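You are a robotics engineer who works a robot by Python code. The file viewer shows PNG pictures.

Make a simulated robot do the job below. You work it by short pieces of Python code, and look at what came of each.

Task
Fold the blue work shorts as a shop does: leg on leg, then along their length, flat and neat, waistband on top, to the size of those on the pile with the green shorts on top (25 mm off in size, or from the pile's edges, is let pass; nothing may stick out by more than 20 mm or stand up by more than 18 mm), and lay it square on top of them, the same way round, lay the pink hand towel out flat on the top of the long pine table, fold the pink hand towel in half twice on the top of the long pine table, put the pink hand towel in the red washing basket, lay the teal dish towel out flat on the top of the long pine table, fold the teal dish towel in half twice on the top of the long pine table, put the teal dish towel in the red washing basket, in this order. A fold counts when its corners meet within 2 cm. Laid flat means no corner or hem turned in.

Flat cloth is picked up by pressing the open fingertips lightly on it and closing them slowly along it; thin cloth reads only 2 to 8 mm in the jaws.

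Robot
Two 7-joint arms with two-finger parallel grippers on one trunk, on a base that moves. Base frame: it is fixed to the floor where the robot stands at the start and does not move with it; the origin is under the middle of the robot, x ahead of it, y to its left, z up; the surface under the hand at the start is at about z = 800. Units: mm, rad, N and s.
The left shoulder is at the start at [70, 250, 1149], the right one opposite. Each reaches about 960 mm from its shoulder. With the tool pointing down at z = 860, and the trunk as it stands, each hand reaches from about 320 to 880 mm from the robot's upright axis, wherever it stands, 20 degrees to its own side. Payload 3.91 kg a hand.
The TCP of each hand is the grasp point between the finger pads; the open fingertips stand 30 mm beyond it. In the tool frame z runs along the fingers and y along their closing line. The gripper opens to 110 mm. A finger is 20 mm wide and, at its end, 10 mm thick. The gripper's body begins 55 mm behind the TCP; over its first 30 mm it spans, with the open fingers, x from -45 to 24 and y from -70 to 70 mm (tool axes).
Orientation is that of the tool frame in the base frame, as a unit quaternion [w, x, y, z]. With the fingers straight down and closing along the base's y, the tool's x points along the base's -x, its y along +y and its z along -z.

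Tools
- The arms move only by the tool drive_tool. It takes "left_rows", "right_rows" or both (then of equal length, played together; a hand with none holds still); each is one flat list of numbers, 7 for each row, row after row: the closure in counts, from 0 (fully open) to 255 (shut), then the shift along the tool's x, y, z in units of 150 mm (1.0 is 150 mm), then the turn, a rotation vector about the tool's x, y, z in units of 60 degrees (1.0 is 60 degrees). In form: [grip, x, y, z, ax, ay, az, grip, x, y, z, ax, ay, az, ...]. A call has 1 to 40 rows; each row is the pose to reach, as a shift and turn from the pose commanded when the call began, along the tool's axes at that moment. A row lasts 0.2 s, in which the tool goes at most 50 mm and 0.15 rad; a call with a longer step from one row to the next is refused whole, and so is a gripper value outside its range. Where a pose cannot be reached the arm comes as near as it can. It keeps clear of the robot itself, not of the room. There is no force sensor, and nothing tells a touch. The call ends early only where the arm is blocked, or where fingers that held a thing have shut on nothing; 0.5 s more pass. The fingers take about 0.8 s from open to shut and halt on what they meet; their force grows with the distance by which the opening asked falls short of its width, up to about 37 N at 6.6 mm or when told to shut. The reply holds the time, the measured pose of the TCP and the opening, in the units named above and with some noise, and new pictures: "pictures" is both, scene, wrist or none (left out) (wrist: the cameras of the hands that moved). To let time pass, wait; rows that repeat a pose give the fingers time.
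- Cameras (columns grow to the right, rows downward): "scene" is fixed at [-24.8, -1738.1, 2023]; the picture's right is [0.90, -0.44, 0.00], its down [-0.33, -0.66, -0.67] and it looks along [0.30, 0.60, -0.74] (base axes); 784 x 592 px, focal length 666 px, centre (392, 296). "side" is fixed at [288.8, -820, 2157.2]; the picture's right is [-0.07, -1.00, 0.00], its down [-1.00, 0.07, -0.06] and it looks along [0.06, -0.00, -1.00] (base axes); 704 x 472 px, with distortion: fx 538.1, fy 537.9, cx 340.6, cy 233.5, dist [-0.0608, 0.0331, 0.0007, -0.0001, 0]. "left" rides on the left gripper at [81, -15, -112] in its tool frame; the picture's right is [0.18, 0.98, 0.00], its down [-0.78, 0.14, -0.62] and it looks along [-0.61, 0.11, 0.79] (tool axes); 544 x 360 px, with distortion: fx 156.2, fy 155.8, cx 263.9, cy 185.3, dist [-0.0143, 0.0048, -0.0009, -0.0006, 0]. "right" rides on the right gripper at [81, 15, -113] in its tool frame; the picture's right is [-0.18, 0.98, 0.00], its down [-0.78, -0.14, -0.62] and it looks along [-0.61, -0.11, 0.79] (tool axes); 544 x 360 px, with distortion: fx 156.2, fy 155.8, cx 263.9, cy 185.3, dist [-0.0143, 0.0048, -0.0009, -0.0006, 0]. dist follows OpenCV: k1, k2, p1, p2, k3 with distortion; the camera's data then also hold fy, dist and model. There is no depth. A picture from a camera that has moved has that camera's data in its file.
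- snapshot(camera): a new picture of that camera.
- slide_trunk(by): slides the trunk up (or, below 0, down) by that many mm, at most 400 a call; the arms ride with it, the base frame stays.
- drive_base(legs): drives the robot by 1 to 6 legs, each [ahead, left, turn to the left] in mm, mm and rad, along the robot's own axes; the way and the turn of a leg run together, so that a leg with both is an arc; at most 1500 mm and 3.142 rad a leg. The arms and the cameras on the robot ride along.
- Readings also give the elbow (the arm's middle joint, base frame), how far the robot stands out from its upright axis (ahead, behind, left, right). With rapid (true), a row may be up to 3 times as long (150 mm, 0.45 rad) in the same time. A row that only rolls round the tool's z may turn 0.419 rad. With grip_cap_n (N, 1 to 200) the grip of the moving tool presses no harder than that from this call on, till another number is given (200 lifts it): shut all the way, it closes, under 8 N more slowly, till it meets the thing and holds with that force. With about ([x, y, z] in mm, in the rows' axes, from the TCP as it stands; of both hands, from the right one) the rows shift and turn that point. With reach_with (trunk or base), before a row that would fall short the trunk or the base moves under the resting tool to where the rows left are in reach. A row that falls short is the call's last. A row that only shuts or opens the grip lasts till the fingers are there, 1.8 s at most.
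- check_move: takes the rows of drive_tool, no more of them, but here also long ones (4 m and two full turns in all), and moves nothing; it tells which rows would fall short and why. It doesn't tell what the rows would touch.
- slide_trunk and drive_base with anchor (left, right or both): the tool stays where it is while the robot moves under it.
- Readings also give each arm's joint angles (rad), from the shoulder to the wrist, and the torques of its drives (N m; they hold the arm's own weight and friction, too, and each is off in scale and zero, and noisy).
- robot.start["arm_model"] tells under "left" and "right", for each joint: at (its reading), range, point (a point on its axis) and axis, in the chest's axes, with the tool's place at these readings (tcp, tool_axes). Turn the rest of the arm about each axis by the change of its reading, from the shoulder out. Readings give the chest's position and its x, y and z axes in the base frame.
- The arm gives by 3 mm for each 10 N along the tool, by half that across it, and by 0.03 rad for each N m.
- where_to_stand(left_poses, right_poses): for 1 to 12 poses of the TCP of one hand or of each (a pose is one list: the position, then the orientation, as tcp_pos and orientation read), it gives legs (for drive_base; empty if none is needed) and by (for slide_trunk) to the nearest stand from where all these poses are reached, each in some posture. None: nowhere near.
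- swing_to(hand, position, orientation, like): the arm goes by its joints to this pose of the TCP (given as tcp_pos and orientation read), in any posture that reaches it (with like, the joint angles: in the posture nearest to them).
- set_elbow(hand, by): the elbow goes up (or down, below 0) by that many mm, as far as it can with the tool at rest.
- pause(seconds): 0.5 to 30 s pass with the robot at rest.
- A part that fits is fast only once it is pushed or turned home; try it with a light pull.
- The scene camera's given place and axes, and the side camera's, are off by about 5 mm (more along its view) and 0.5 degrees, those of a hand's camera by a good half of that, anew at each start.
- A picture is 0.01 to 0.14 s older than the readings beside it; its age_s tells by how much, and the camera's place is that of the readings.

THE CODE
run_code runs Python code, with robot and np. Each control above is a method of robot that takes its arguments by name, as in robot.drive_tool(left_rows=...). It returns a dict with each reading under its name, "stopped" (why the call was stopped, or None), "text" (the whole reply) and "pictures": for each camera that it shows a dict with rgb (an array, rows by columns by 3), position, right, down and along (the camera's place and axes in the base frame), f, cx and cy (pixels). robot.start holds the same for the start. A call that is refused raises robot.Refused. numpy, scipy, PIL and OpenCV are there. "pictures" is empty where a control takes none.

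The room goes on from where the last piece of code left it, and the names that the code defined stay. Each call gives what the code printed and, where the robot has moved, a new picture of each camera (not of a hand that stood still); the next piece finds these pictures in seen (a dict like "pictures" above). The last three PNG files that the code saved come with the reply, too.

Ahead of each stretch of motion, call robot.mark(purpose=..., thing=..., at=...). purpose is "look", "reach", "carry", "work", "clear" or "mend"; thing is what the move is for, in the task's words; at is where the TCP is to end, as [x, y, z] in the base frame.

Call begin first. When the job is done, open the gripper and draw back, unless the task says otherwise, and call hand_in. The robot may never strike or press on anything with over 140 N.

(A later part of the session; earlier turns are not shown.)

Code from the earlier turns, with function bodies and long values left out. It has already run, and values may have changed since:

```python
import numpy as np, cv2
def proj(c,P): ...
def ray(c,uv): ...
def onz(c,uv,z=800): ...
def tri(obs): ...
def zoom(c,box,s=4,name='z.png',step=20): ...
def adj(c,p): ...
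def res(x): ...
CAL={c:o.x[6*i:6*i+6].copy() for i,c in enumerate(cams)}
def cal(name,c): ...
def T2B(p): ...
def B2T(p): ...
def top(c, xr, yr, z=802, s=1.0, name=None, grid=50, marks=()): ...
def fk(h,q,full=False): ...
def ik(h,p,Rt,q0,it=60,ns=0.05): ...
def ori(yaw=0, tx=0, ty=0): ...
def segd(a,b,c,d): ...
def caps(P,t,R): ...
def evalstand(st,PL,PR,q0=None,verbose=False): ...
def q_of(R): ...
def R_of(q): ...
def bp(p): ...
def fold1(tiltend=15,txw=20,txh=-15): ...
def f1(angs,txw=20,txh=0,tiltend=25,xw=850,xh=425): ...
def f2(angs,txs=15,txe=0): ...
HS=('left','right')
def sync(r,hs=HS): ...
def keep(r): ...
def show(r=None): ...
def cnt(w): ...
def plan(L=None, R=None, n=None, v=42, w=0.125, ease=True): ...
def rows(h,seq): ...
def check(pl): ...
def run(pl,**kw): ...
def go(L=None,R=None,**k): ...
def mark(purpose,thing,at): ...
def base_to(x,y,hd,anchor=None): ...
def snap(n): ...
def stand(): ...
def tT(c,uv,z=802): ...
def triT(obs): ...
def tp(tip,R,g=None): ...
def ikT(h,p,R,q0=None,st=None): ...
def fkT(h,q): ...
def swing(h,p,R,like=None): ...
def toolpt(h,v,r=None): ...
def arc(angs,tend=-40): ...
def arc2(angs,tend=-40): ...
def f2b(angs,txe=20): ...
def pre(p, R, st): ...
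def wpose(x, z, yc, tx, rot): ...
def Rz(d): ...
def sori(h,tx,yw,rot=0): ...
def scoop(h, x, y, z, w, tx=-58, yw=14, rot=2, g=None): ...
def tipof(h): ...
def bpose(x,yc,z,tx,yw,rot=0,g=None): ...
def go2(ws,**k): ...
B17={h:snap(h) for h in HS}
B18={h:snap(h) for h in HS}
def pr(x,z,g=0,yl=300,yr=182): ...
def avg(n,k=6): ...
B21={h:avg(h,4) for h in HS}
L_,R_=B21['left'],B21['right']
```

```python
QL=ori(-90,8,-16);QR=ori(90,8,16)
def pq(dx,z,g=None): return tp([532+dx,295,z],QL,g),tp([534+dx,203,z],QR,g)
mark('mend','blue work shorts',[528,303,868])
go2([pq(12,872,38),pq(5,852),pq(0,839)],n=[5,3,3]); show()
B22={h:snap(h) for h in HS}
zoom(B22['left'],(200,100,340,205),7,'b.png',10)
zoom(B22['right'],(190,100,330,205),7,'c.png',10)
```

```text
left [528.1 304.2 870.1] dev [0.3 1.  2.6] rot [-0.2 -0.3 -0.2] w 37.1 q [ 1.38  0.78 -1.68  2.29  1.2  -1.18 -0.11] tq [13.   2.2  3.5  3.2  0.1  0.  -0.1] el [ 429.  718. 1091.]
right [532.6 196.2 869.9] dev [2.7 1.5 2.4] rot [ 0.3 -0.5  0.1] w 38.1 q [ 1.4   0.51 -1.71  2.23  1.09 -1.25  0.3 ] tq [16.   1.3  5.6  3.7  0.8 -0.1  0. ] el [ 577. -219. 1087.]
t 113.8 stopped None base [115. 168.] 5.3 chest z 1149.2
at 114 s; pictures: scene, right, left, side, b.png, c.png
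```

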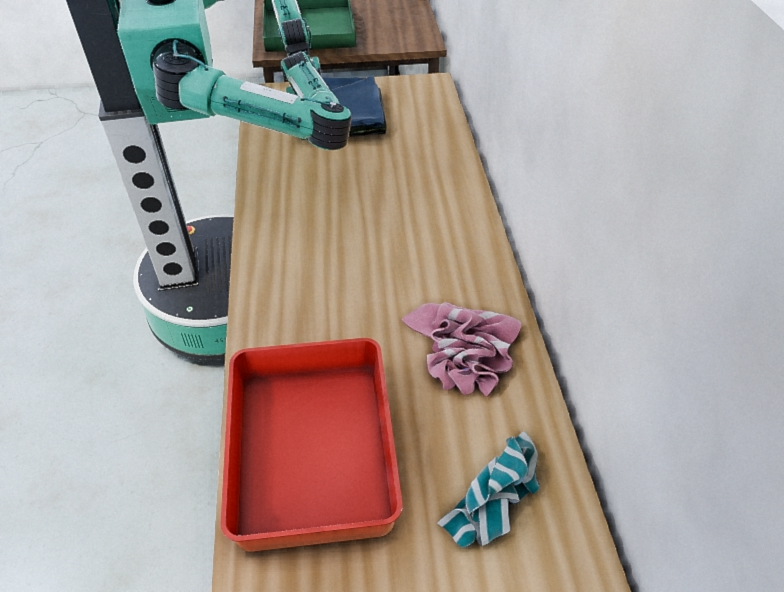

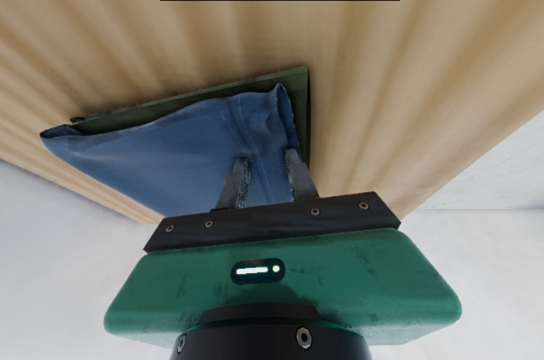

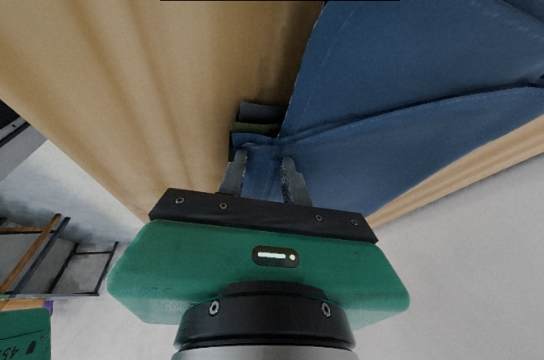

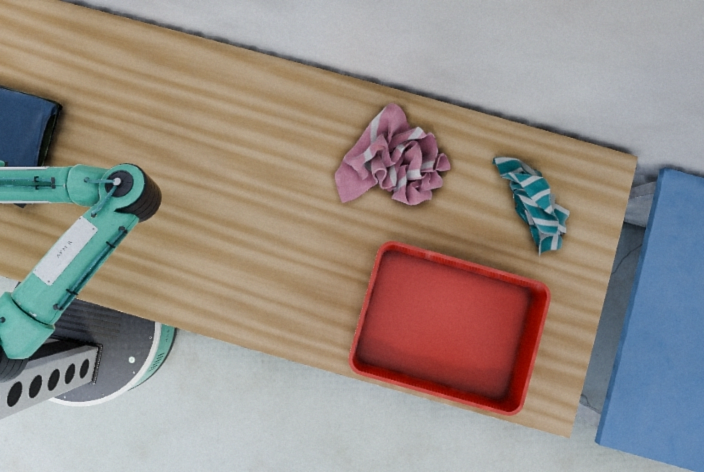

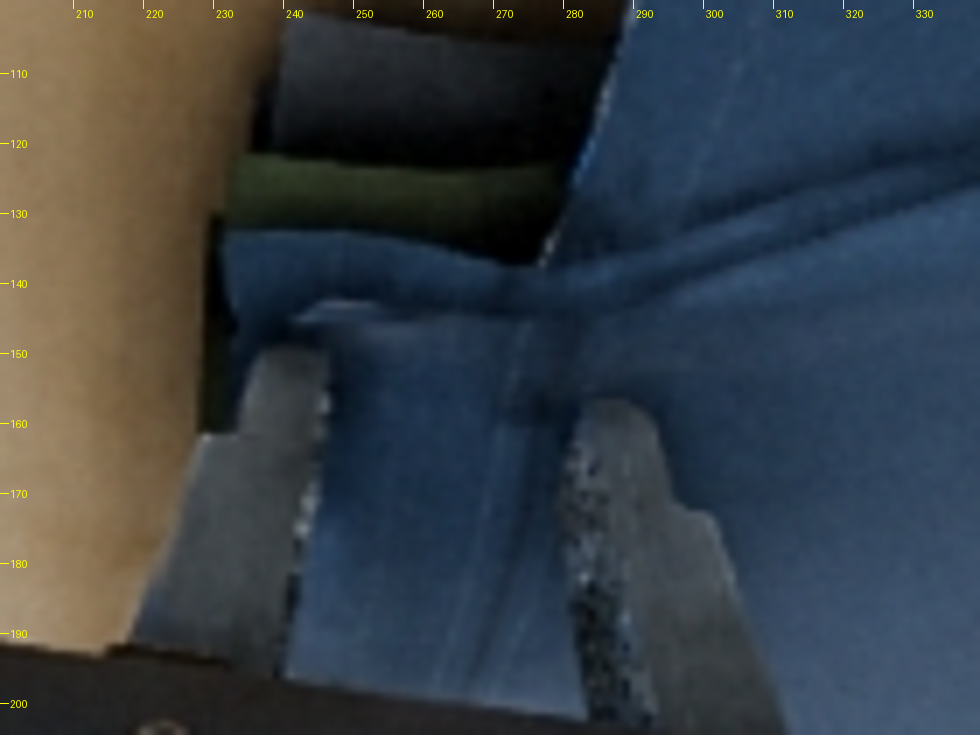

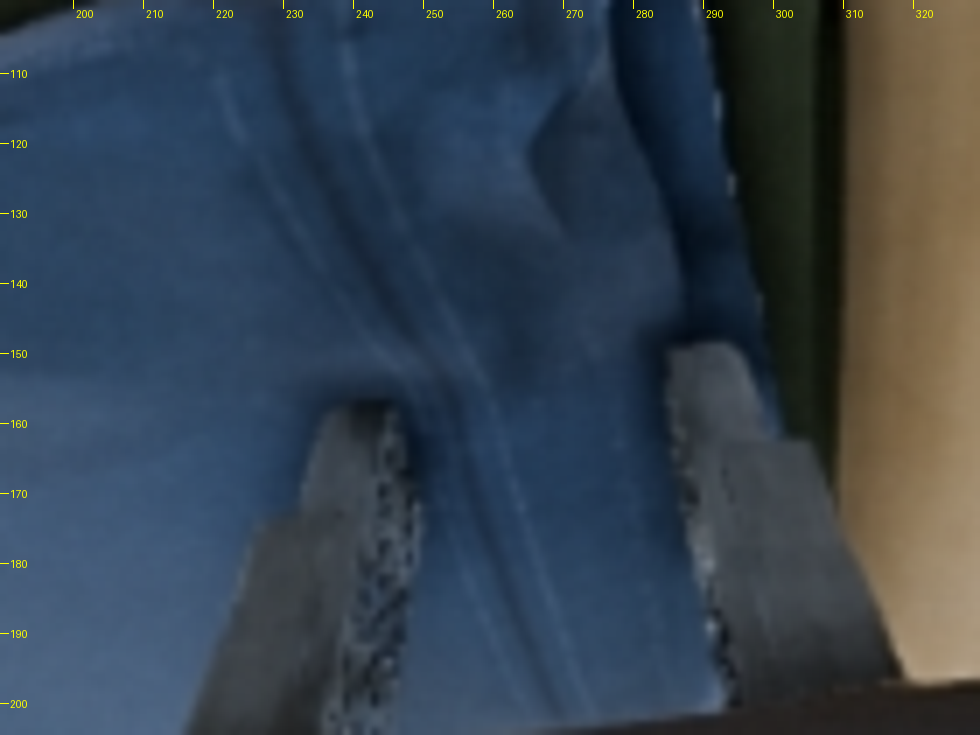

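```python
go2([pq(5,839,27)],n=[3]); show()
B23={h:snap(h) for h in HS}
zoom(B23['left'],(200,100,340,205),7,'b.png',10)
zoom(B23['right'],(190,100,330,205),7,'c.png',10)
```

```text
left [530.1 303.1 869.6] dev [-2.8 -0.1  2.1] rot [-0.1  0.1  0. ] w 25.9 q [ 1.38  0.78 -1.68  2.28  1.2  -1.18 -0.12] tq [15.4  2.2  4.6  0.7 -1.2  0.5 -0.1] el [ 431.  717. 1090.]
right [535.2 196.3 870.1] dev [0.3 1.6 2.6] rot [ 0.1 -0.6  0.1] w 27.3 q [ 1.41  0.51 -1.71  2.22  1.1  -1.25  0.29] tq [16.9  1.5  6.2  1.4 -0.4  0.   0. ] el [ 577. -219. 1088.]
t 114.9 stopped None base [115. 168.] 5.3 chest z 1148.8
at 115 s; pictures: scene, right, left, side, b.png, c.png
```

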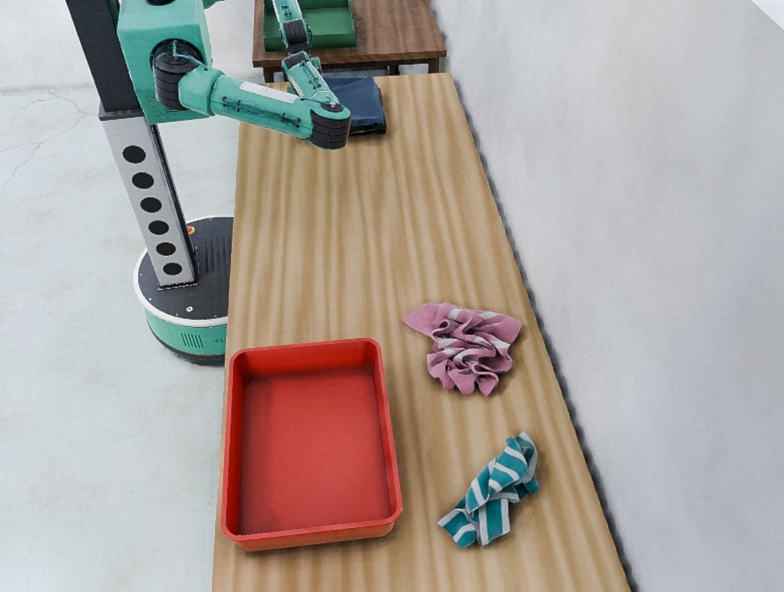

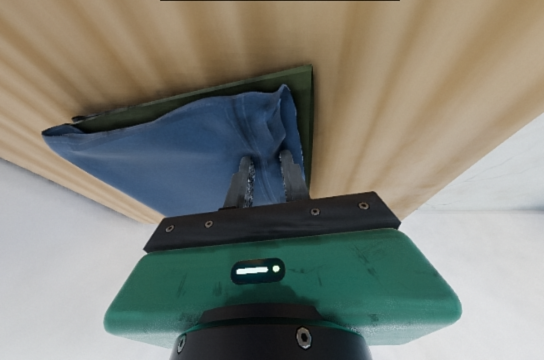

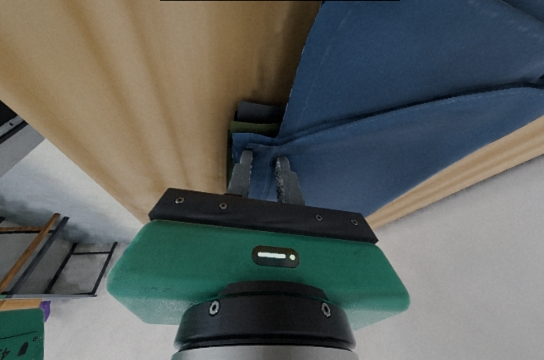

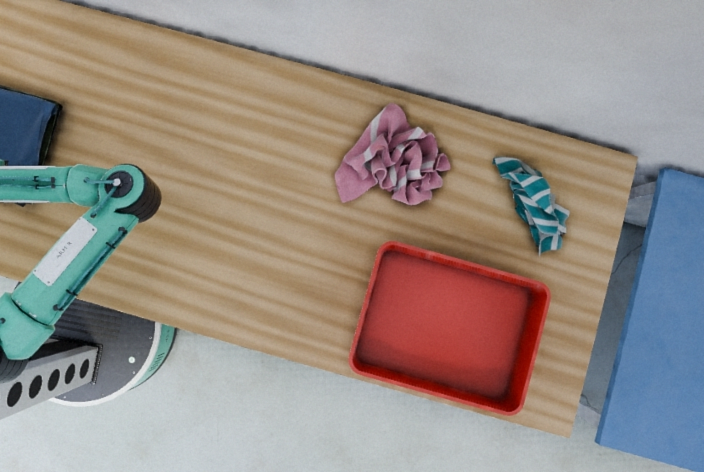

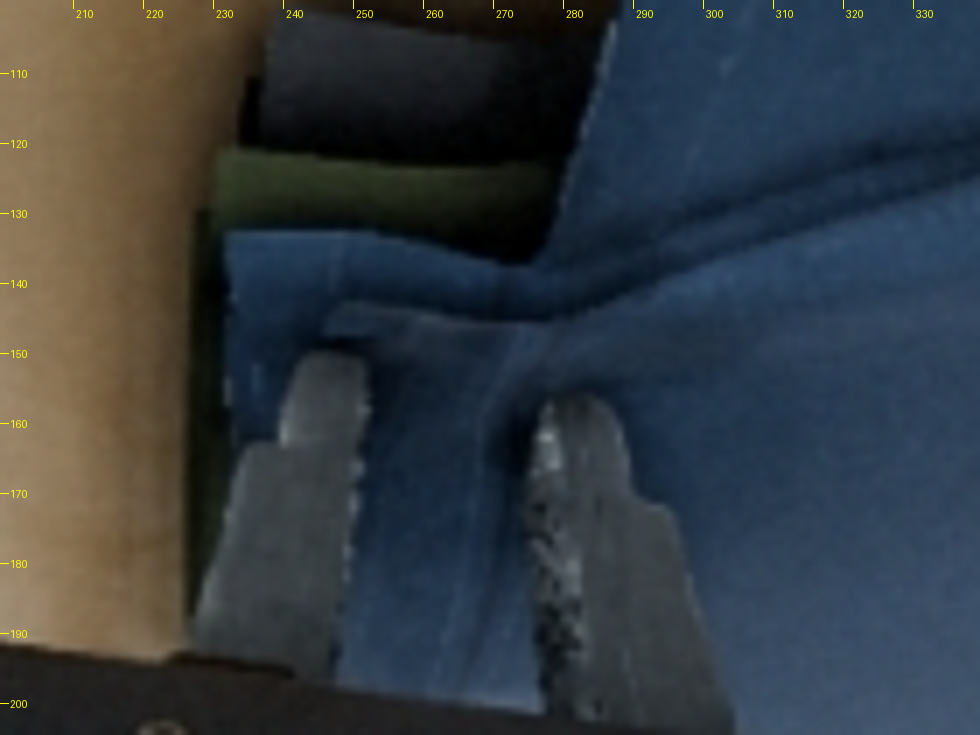

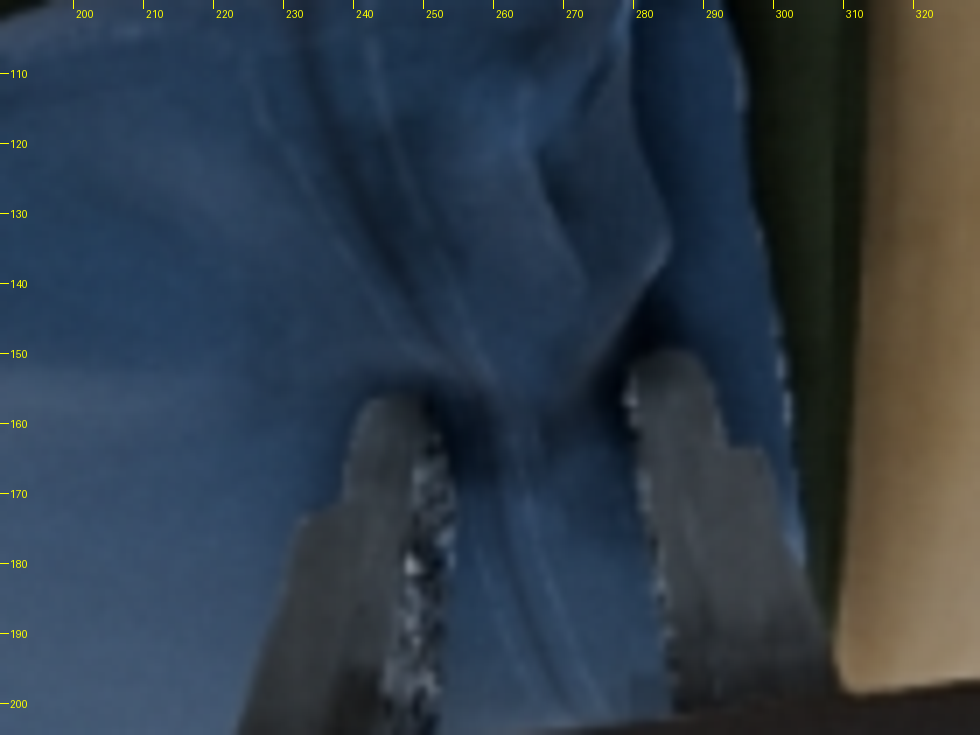

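```python
mark('clear','blue work shorts',[500,340,950])
go2([pq(0,839,38),pq(0,862),(tp([505,335,915],ori(-50,0,-8),50),tp([500,170,915],ori(50,0,8),50))],n=[3,2,7]); show()
B24={h:avg(h,3) for h in HS}
zoom(B24['left'],(130,40,400,205),5,'b.png',10)
zoom(B24['right'],(130,40,400,205),5,'c.png',10)
```

```text
left [504.6 339.6 944.2] dev [-0.4  0.4 -0.5] rot [-0.1 -0.2 -0.2] w 49.7 q [ 1.52  0.82 -1.56  2.33  1.54 -1.44  0.54] tq [16.9  0.1  6.2  0.3 -0.3  0.4 -0.1] el [ 424.  728. 1134.]
right [501.3 167.4 944.4] dev [ 1.3  1.6 -0.3] rot [ 0.1 -0.2 -0.3] w 50.8 q [ 1.5   0.52 -1.54  2.28  1.47 -1.47  0.99] tq [18.6  0.6  8.6  1.2 -0.2  0.2  0. ] el [ 580. -221. 1123.]
t 117.8 stopped None base [115. 168.] 5.3 chest z 1148.6
at 118 s; pictures: scene, right, left, side, b.png, c.png
```

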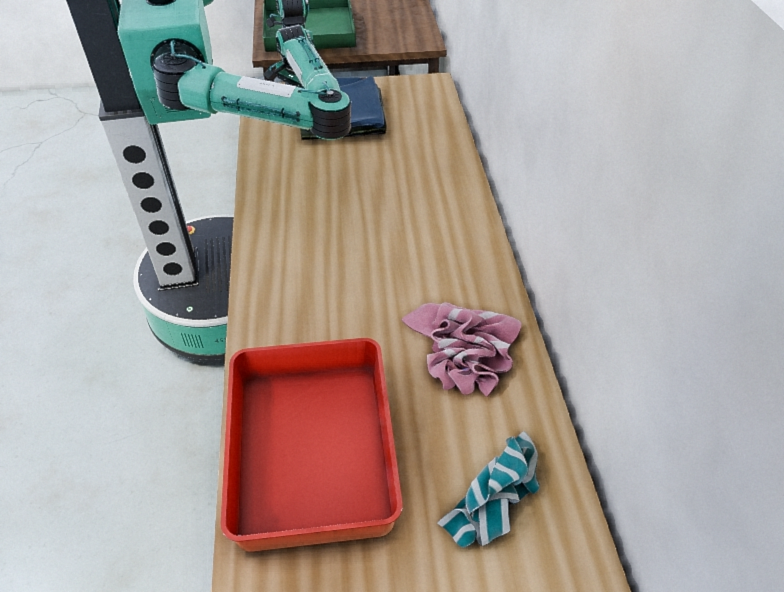

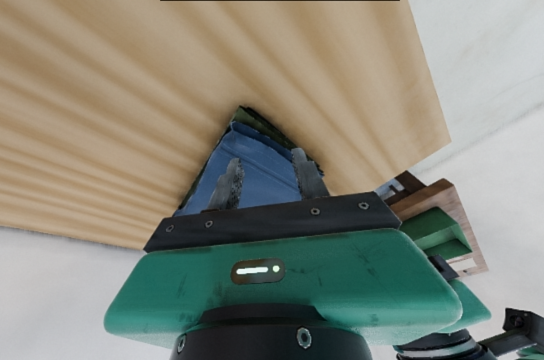

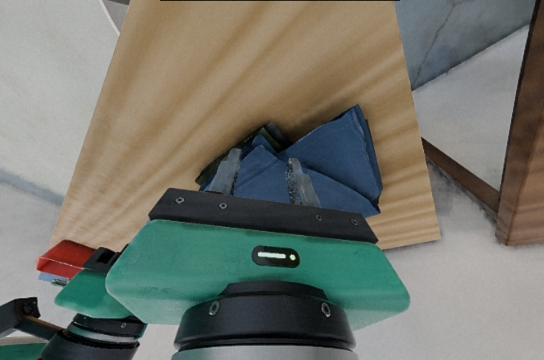

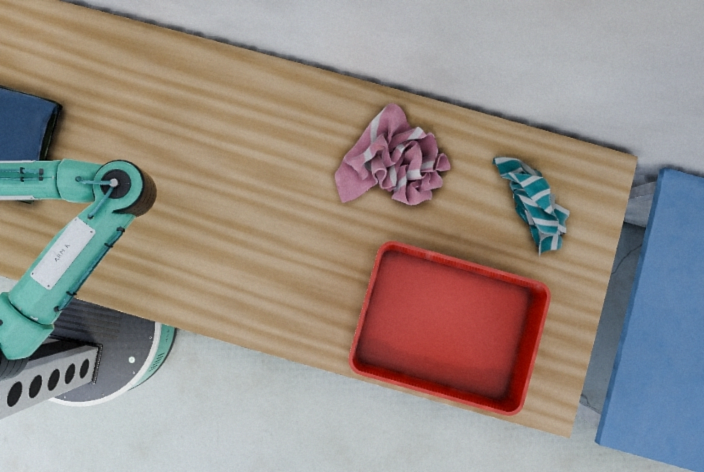

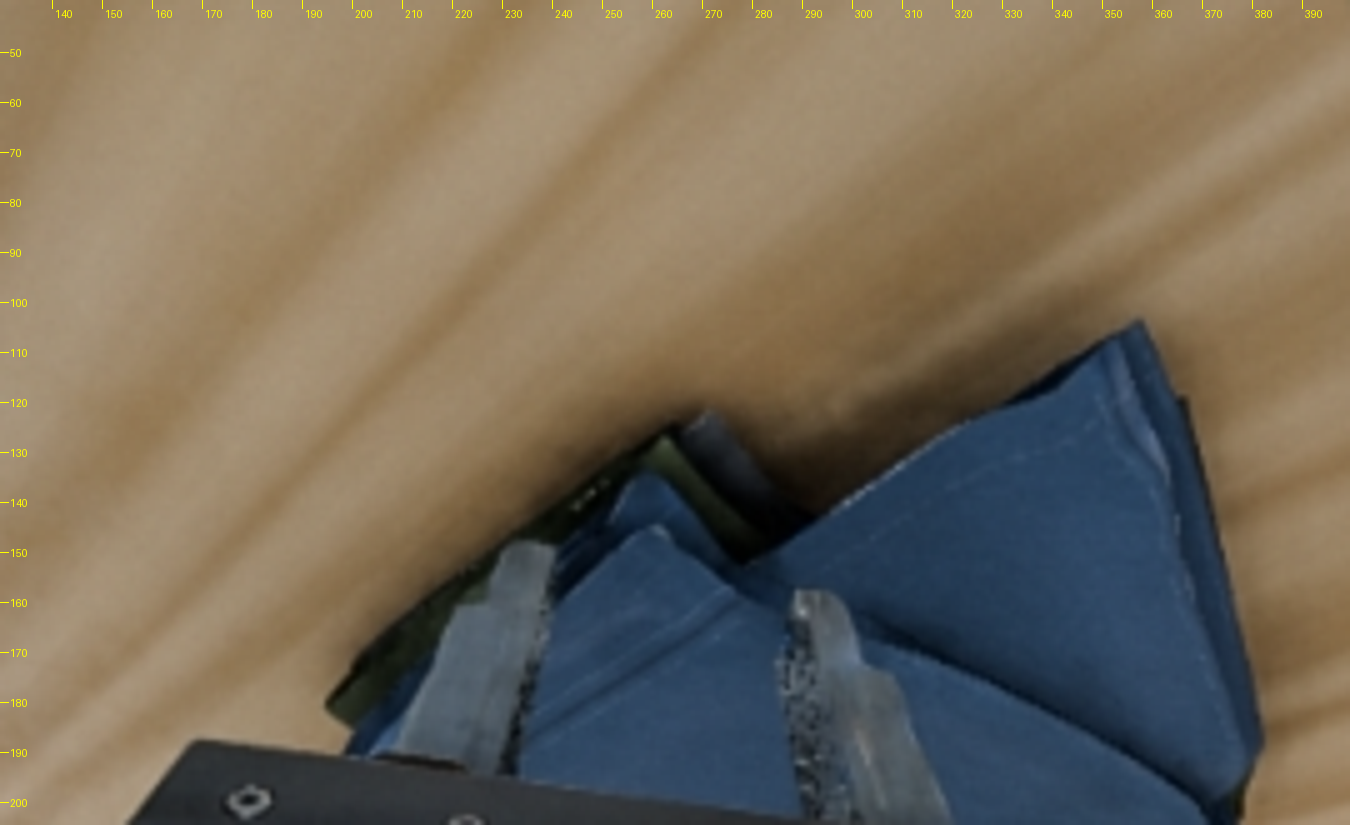

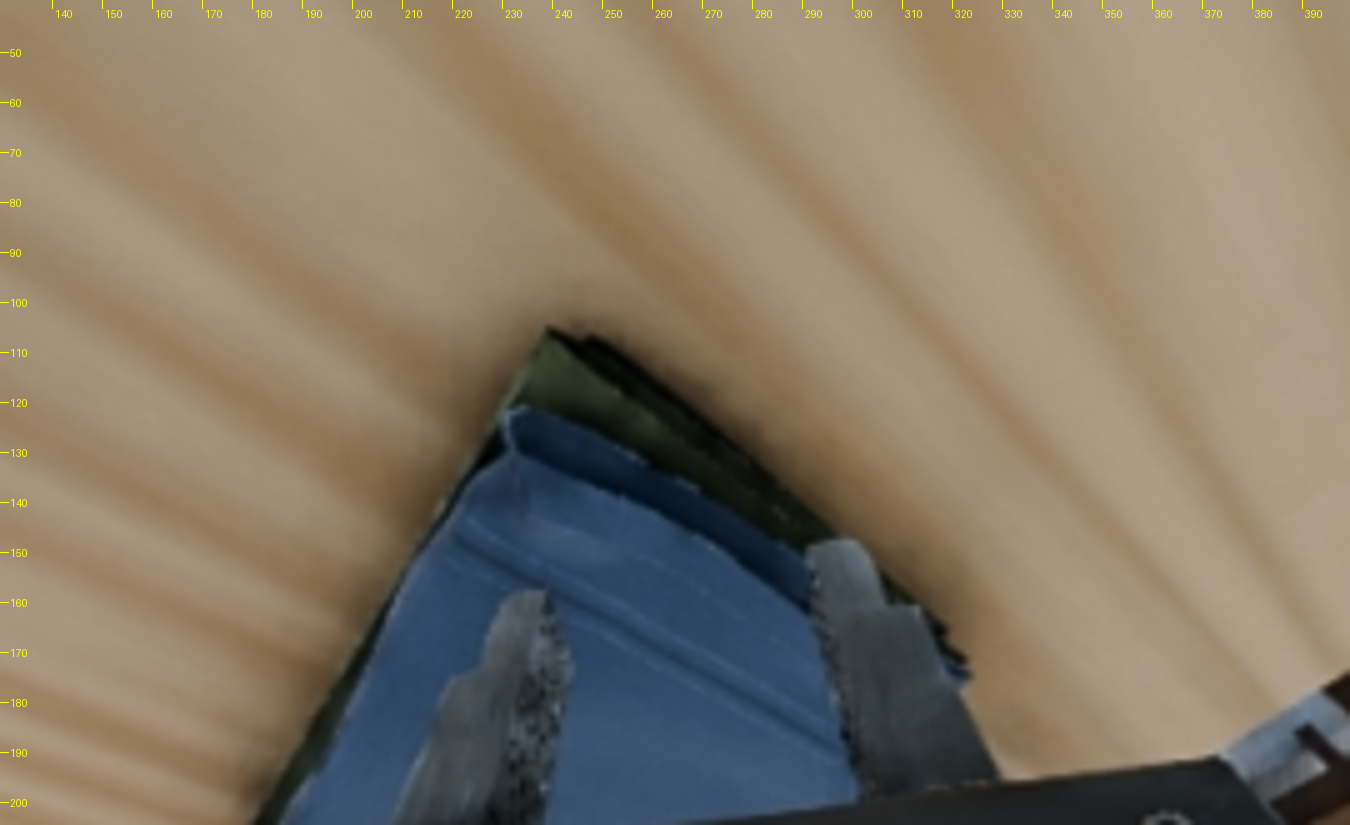

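```python
L_,R_=B24['left'],B24['right']
for z in(838,843,848,853,858,863): print(z,tT(L_,(260.5,144.5),z).round(),tT(L_,(277,158),z).round(),proj(R_,onz(L_,(260.5,144.5),z)).round(1))
for z in(845,):
    top(L_,(460,600),(110,370),z=z,s=4,name='a.png',grid=20)
    top(R_,(460,600),(110,370),z=z,s=4,name='b.png',grid=20)
zoom(R_,(280,130,340,200),12,'c.png',10)
print(B2T(L_['position']),B2T(R_['position']))
```

```text
838 [511. 313. 838.] [545. 318. 838.] [313.7 178.7]
843 [509. 315. 843.] [542. 321. 843.] [316.  180.4]
848 [508. 317. 848.] [540. 323. 848.] [318.4 182.2]
853 [506. 320. 853.] [537. 325. 853.] [320.9 184. ]
858 [504. 322. 858.] [535. 327. 858.] [323.4 185.8]
863 [503. 324. 863.] [532. 329. 863.] [325.9 187.7]
[ 440.38495409  408.89472021 1048.3       ] [ 437.82873167  100.64398505 1049.        ]
at 118 s; pictures: a.png, b.png, c.png
```

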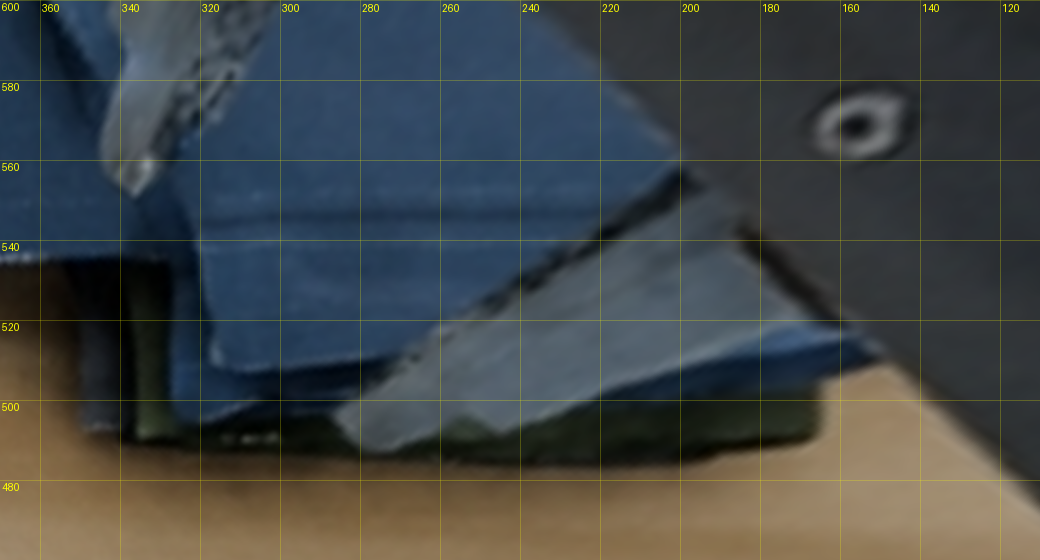

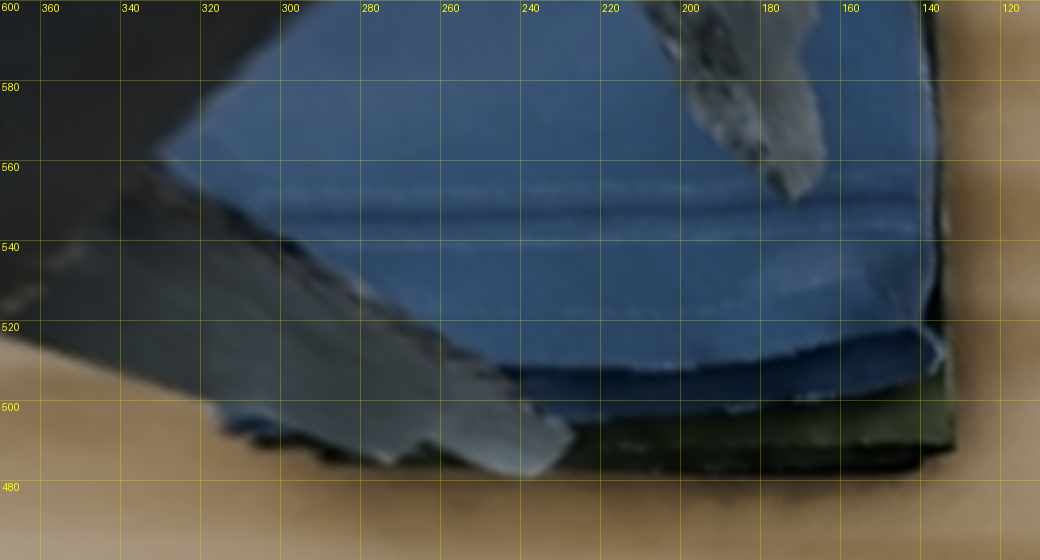

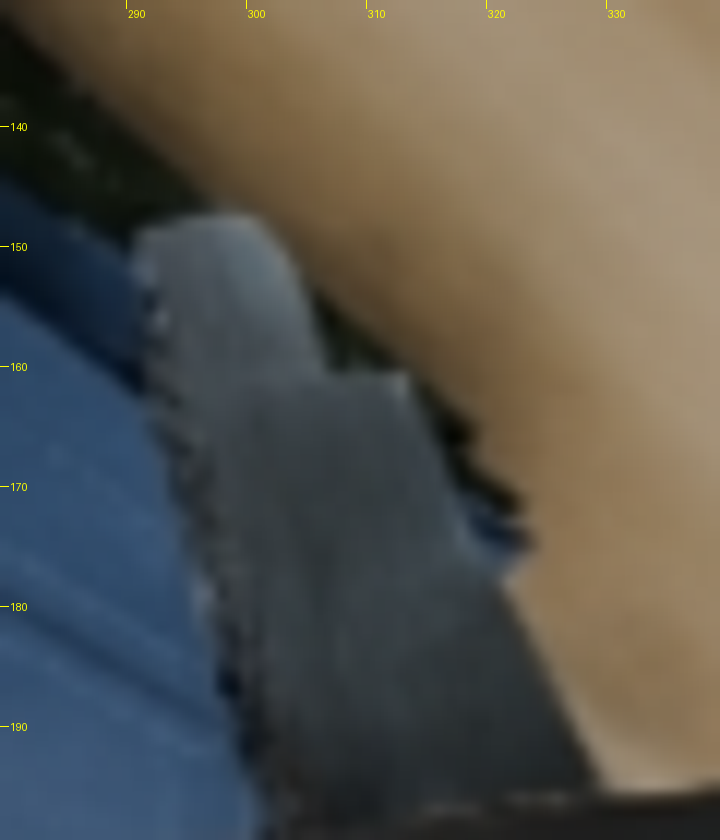

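```python
mark('reach','pink hand towel',[720,-630,832])
base_to(70,-340,0); show()
RA=ori(82,5,0)
pl=plan(L=[tp([470,-70,980],ori(-65,0,-15),50),tp([470,20,1080],ori(-90,0,-40),50)],R=[tp([620,-500,900],ori(70,3,4),44),tp([722,-630,838],RA,36)]); r=check(pl)
if 'every row' in r['text']:
    run(pl); show()
    P1=snap('right'); sc=avg('scene',4); sd=avg('side',4)
    zoom(P1,(150,40,400,205),5,'a.png',10)
    zoom(sc,(280,55,400,150),9,'b.png',10)
    top(sd,(430,830),(50,330),z=835,s=2.5,name='c.png')
```

```text
left [ 472.7 -210.7  944.3] dev [0. 0. 0.] rot [0. 0. 0.] w 49.7 q [ 1.52  0.82 -1.56  2.33  1.54 -1.44  0.54] tq [16.5  0.9  6.6  1.2 -0.4  0.5 -0.1] el [ 429.  183. 1134.]
right [ 453.6 -381.7  944.4] dev [0. 0. 0.] rot [0. 0. 0.] w 50.8 q [ 1.49  0.52 -1.54  2.28  1.47 -1.47  0.98] tq [19.4  0.9  8.6  1.7 -0.2  0.1  0.1] el [ 497. -776. 1122.]
t 121.0 stopped None base [  71. -344.] 0.0 chest z 1148.9
check 12 rows: every row is in reach
left [ 470.3   38.7 1103.9] dev [ 0.3 -0.6  0.9] rot [-0.   0.2  0.1] w 49.7 q [ 1.57  1.62 -1.28  2.08  2.33 -1.48 -1.04] tq [ 5.6 -0.4  7.5 -0.6  0.1  0.7 -0. ] el [ 140.  306. 1154.]
right [ 719.5 -630.2  867.2] dev [ 0.1 -0.2 -0.7] rot [ 0.3 -0.   0.1] w 35.0 q [ 1.45  0.82 -1.62  1.59  1.42 -1.36 -0.64] tq [22.6  2.6 10.   1.9 -0.3  0.1  0. ] el [ 425. -875. 1111.]
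t 124.3 stopped None base [  71. -344.] 0.0 chest z 1147.6
at 124 s; pictures: scene, right, left, side, a.png, b.png, c.png
```

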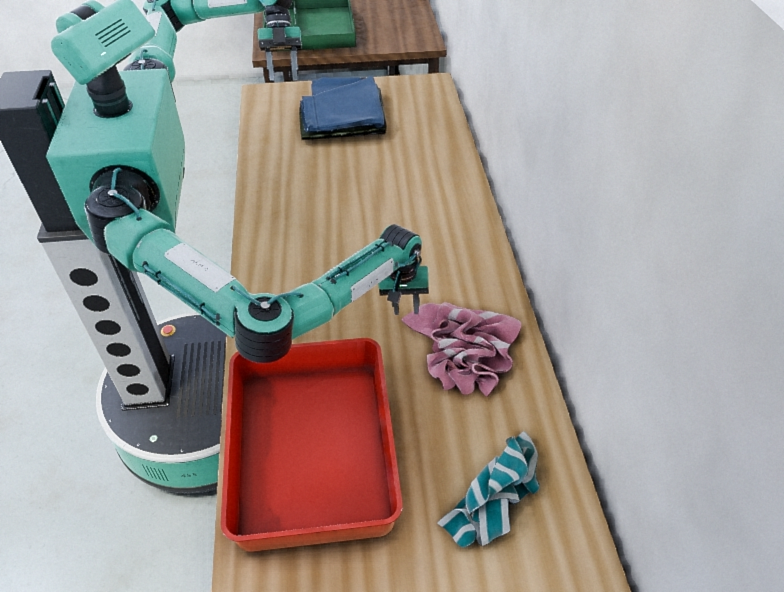

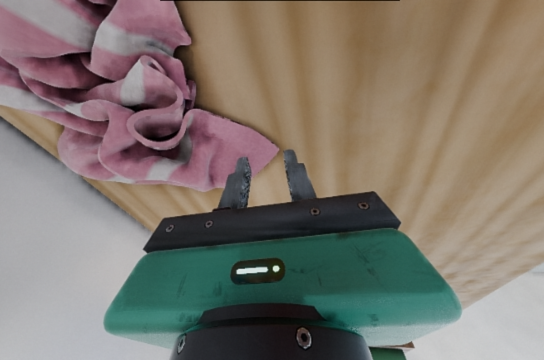

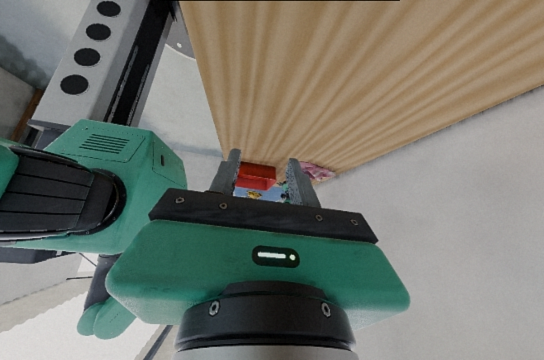

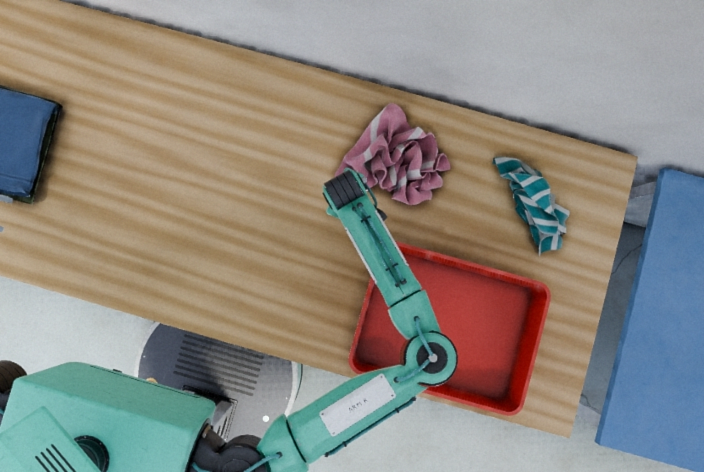

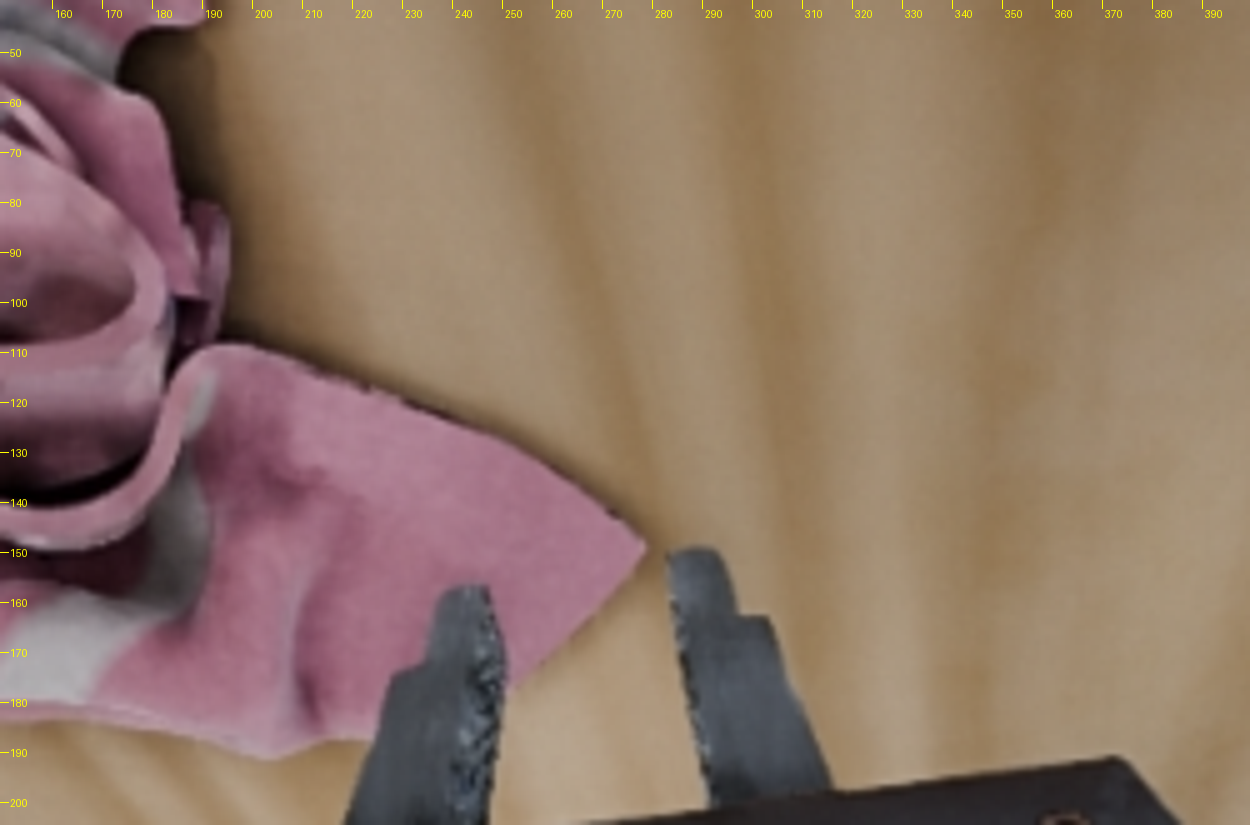

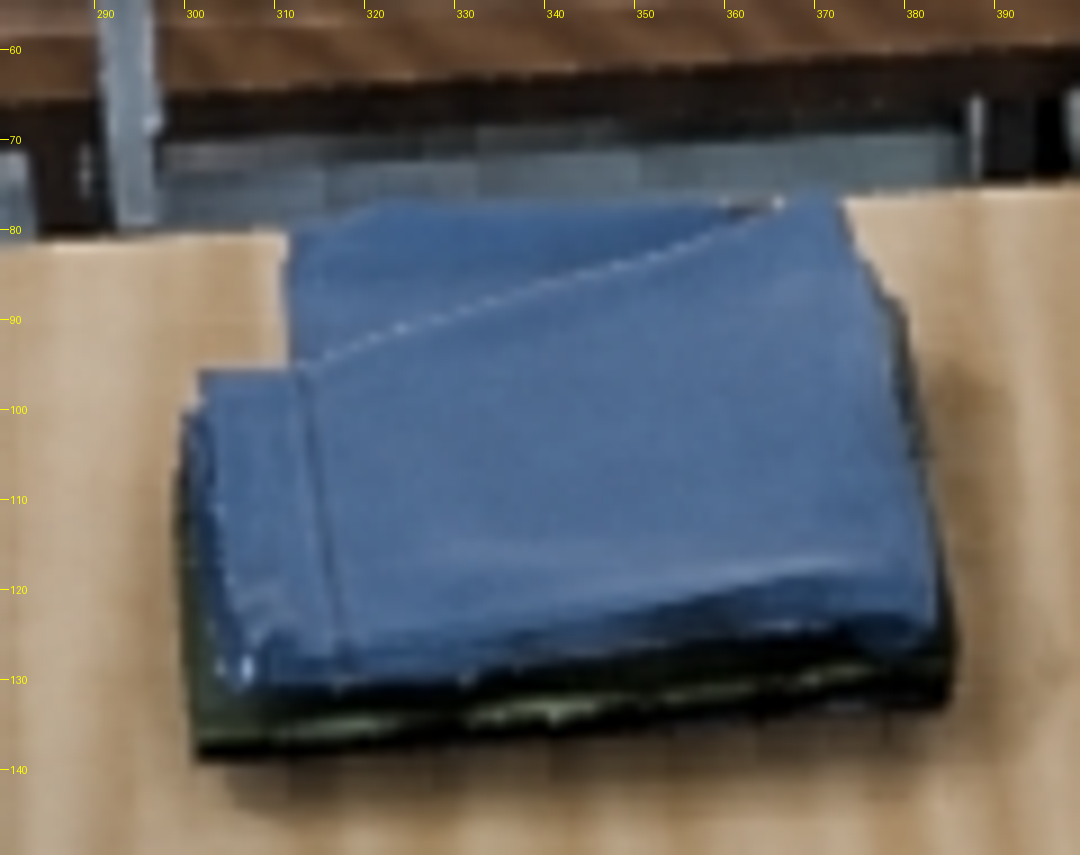

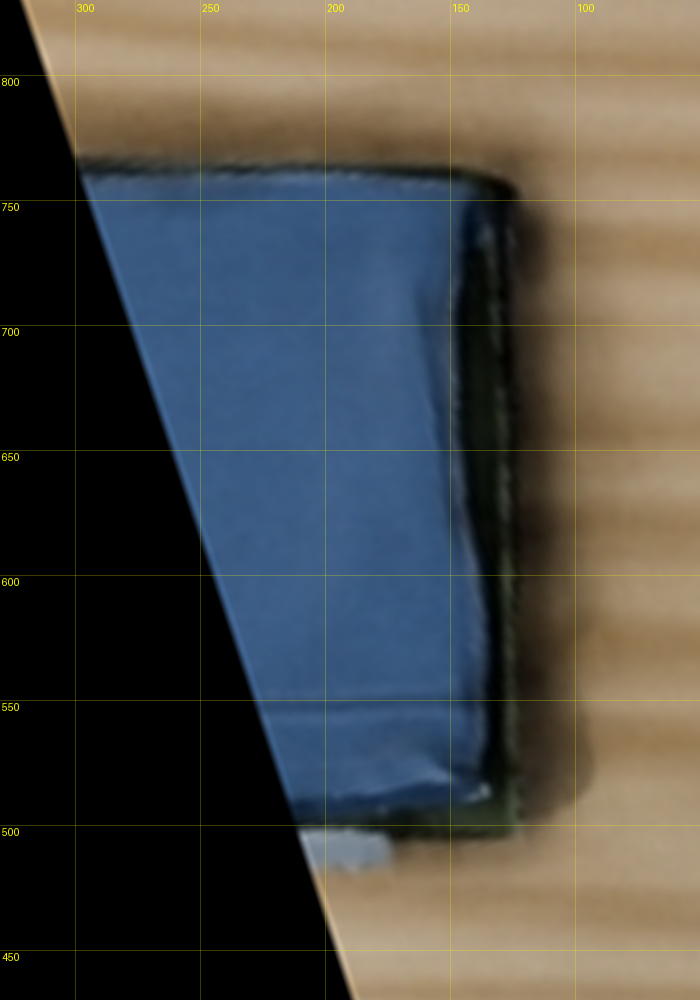

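```python
print('waist corner',triT([(B24['left'],(260.5,144.5)),(sc,(301.7,95.7))]),'seam',triT([(B24['left'],(277,158)),(sc,(312.7,95.5))]))
print('far L',triT([(B21['left'],(517.5,86)),(B18['left'],(319,120)),(sc,(373,77))]))
# profile of the top's left edge and right ridge
for uv in[(330,89.5),(345,85),(360,79.5)]:
    best=None
    for z in np.arange(830,875,1.):
        P=onz(sc,uv,z); best=(best or [])+[(z,B2T(P).round(),proj(B24['left'],P).round(1),proj(B21['left'],P).round(1))]
    print(uv,[ (b[0],b[3].tolist()) for b in best[5::8]])
for z in(845,850,855,860,865): print(z,'ridge',tT(sc,(370,116.5),z).round(),tT(sc,(345,120.5),z).round(),'edge',tT(sc,(370,123.5),z).round(), tT(sd,proj(sd,T2B([700,168,835])),z).round(), tT(sd,proj(sd,T2B([700,147,835])),z).round())
print('A',tT(P1,(279,148.5),802).round(1))
zoom(B21['left'],(280,60,544,140),5,'a.png',10)
```

```text
waist corner (array([507.9, 318.2, 849.7]), [array([0.4, 0.4]), array([-0.2,  0.1])]) seam (array([542.8, 321.6, 845.3]), [array([0.7, 0.7]), array([-0.4,  0.2])])
far L (array([751.9, 408.4, 848.7]), [array([ 2.9, -2.2]), array([-0.2,  1.4]), array([-0.1,  0.1])])
(330, 89.5) [(np.float64(835.0), [350.9, 91.0]), (np.float64(843.0), [346.1, 106.4]), (np.float64(851.0), [341.6, 120.9]), (np.float64(859.0), [337.3, 134.8]), (np.float64(867.0), [333.1, 148.1])]
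(345, 85) [(np.float64(835.0), [409.1, 78.1]), (np.float64(843.0), [401.9, 94.9]), (np.float64(851.0), [395.2, 110.7]), (np.float64(859.0), [388.9, 125.7]), (np.float64(867.0), [382.8, 140.0])]
(360, 79.5) [(np.float64(835.0), [487.5, 53.3]), (np.float64(843.0), [475.6, 73.4]), (np.float64(851.0), [464.9, 91.9]), (np.float64(859.0), [455.0, 109.2]), (np.float64(867.0), [445.9, 125.4])]
845 ridge [718. 178. 845.] [638. 165. 845.] edge [714. 139. 845.] [699. 162. 845.] [699. 141. 845.]
850 ridge [718. 170. 850.] [638. 157. 850.] edge [714. 132. 850.] [698. 158. 850.] [698. 138. 850.]
855 ridge [717. 162. 855.] [638. 150. 855.] edge [713. 124. 855.] [698. 155. 855.] [698. 135. 855.]
860 ridge [716. 155. 860.] [637. 142. 860.] edge [712. 116. 860.] [697. 152. 860.] [697. 131. 860.]
865 ridge [716. 147. 865.] [637. 134. 865.] edge [712. 109. 865.] [696. 149. 865.] [696. 128. 865.]
A [ 708.  -624.5  802. ]
at 124 s; pictures: a.png
```

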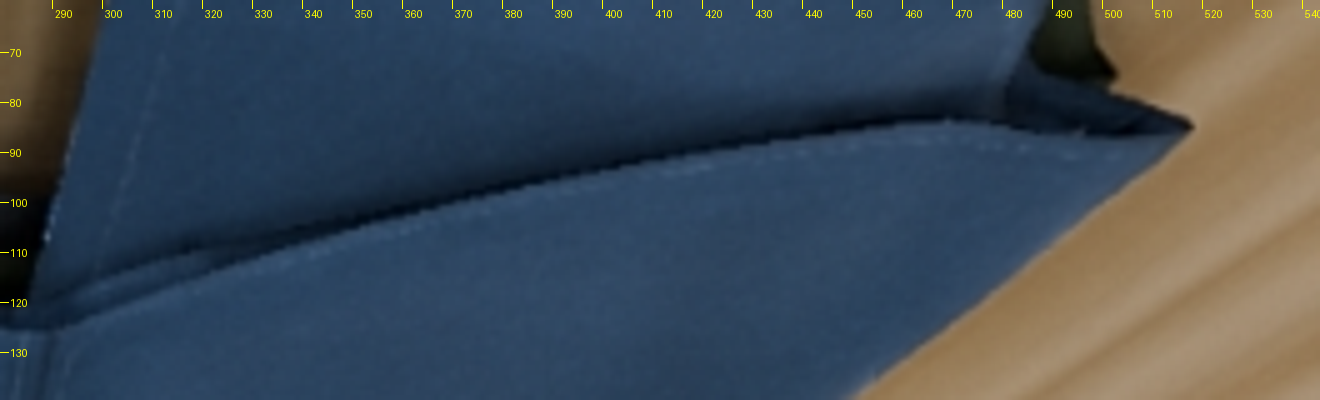

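```python
def cal(name,c):
    if name in('side','scene'): return adj(c,CAL[name])
    if name=='right':
        c=dict(c); c['position']=np.asarray(c['position'])-3.0*np.asarray(c['right'])
    return c
go(R=[tp([725,-628,799.5],RA,36)],n=[4]); show()
P2=snap('right')
go(R=[tp([738,-630,799.5],RA,0),(None,)],n=[6,1],grip_cap_n=14); show()
P3=snap('right')
zoom(P2,(200,100,340,205),7,'a.png',10);zoom(P3,(200,100,340,205),7,'b.png',10)
```

```text
left [ 469.3   38.6 1104. ] dev [-0.7 -0.7  1. ] rot [-0.   0.2  0.1] w 49.7 q [ 1.57  1.62 -1.28  2.08  2.33 -1.48 -1.04] tq [ 5.5 -0.8  7.  -1.1  0.1  0.7 -0. ] el [ 140.  306. 1154.]
right [ 722.3 -627.8  831.6] dev [-0.1  0.2  2.2] rot [ 0.3 -0.1 -0. ] w 34.6 q [ 1.39  0.8  -1.63  1.55  1.39 -1.31 -0.65] tq [19.2  2.8  7.9  2.3 -0.2  0.2  0. ] el [ 428. -868. 1094.]
t 125.5 stopped None base [  71. -344.] 0.0 chest z 1147.6
left [ 469.8   38.4 1103.9] dev [-0.2 -0.8  0.9] rot [-0.   0.2  0.1] w 49.7 q [ 1.57  1.62 -1.28  2.08  2.33 -1.48 -1.04] tq [ 6.   0.1  7.5 -0.8  0.1  0.6 -0.1] el [ 140.  306. 1155.]
right [ 736.7 -629.4  832.2] dev [1.3 0.6 2.8] rot [ 0.1 -0.4 -0. ] w 4.2 q [ 1.4   0.78 -1.64  1.5   1.4  -1.3  -0.68] tq [18.2  2.7  7.   1.8  0.2 -0.2  0.1] el [ 436. -861. 1097.]
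t 128.5 stopped None base [  71. -344.] 0.0 chest z 1149.1
at 129 s; pictures: scene, right, side, a.png, b.png
```

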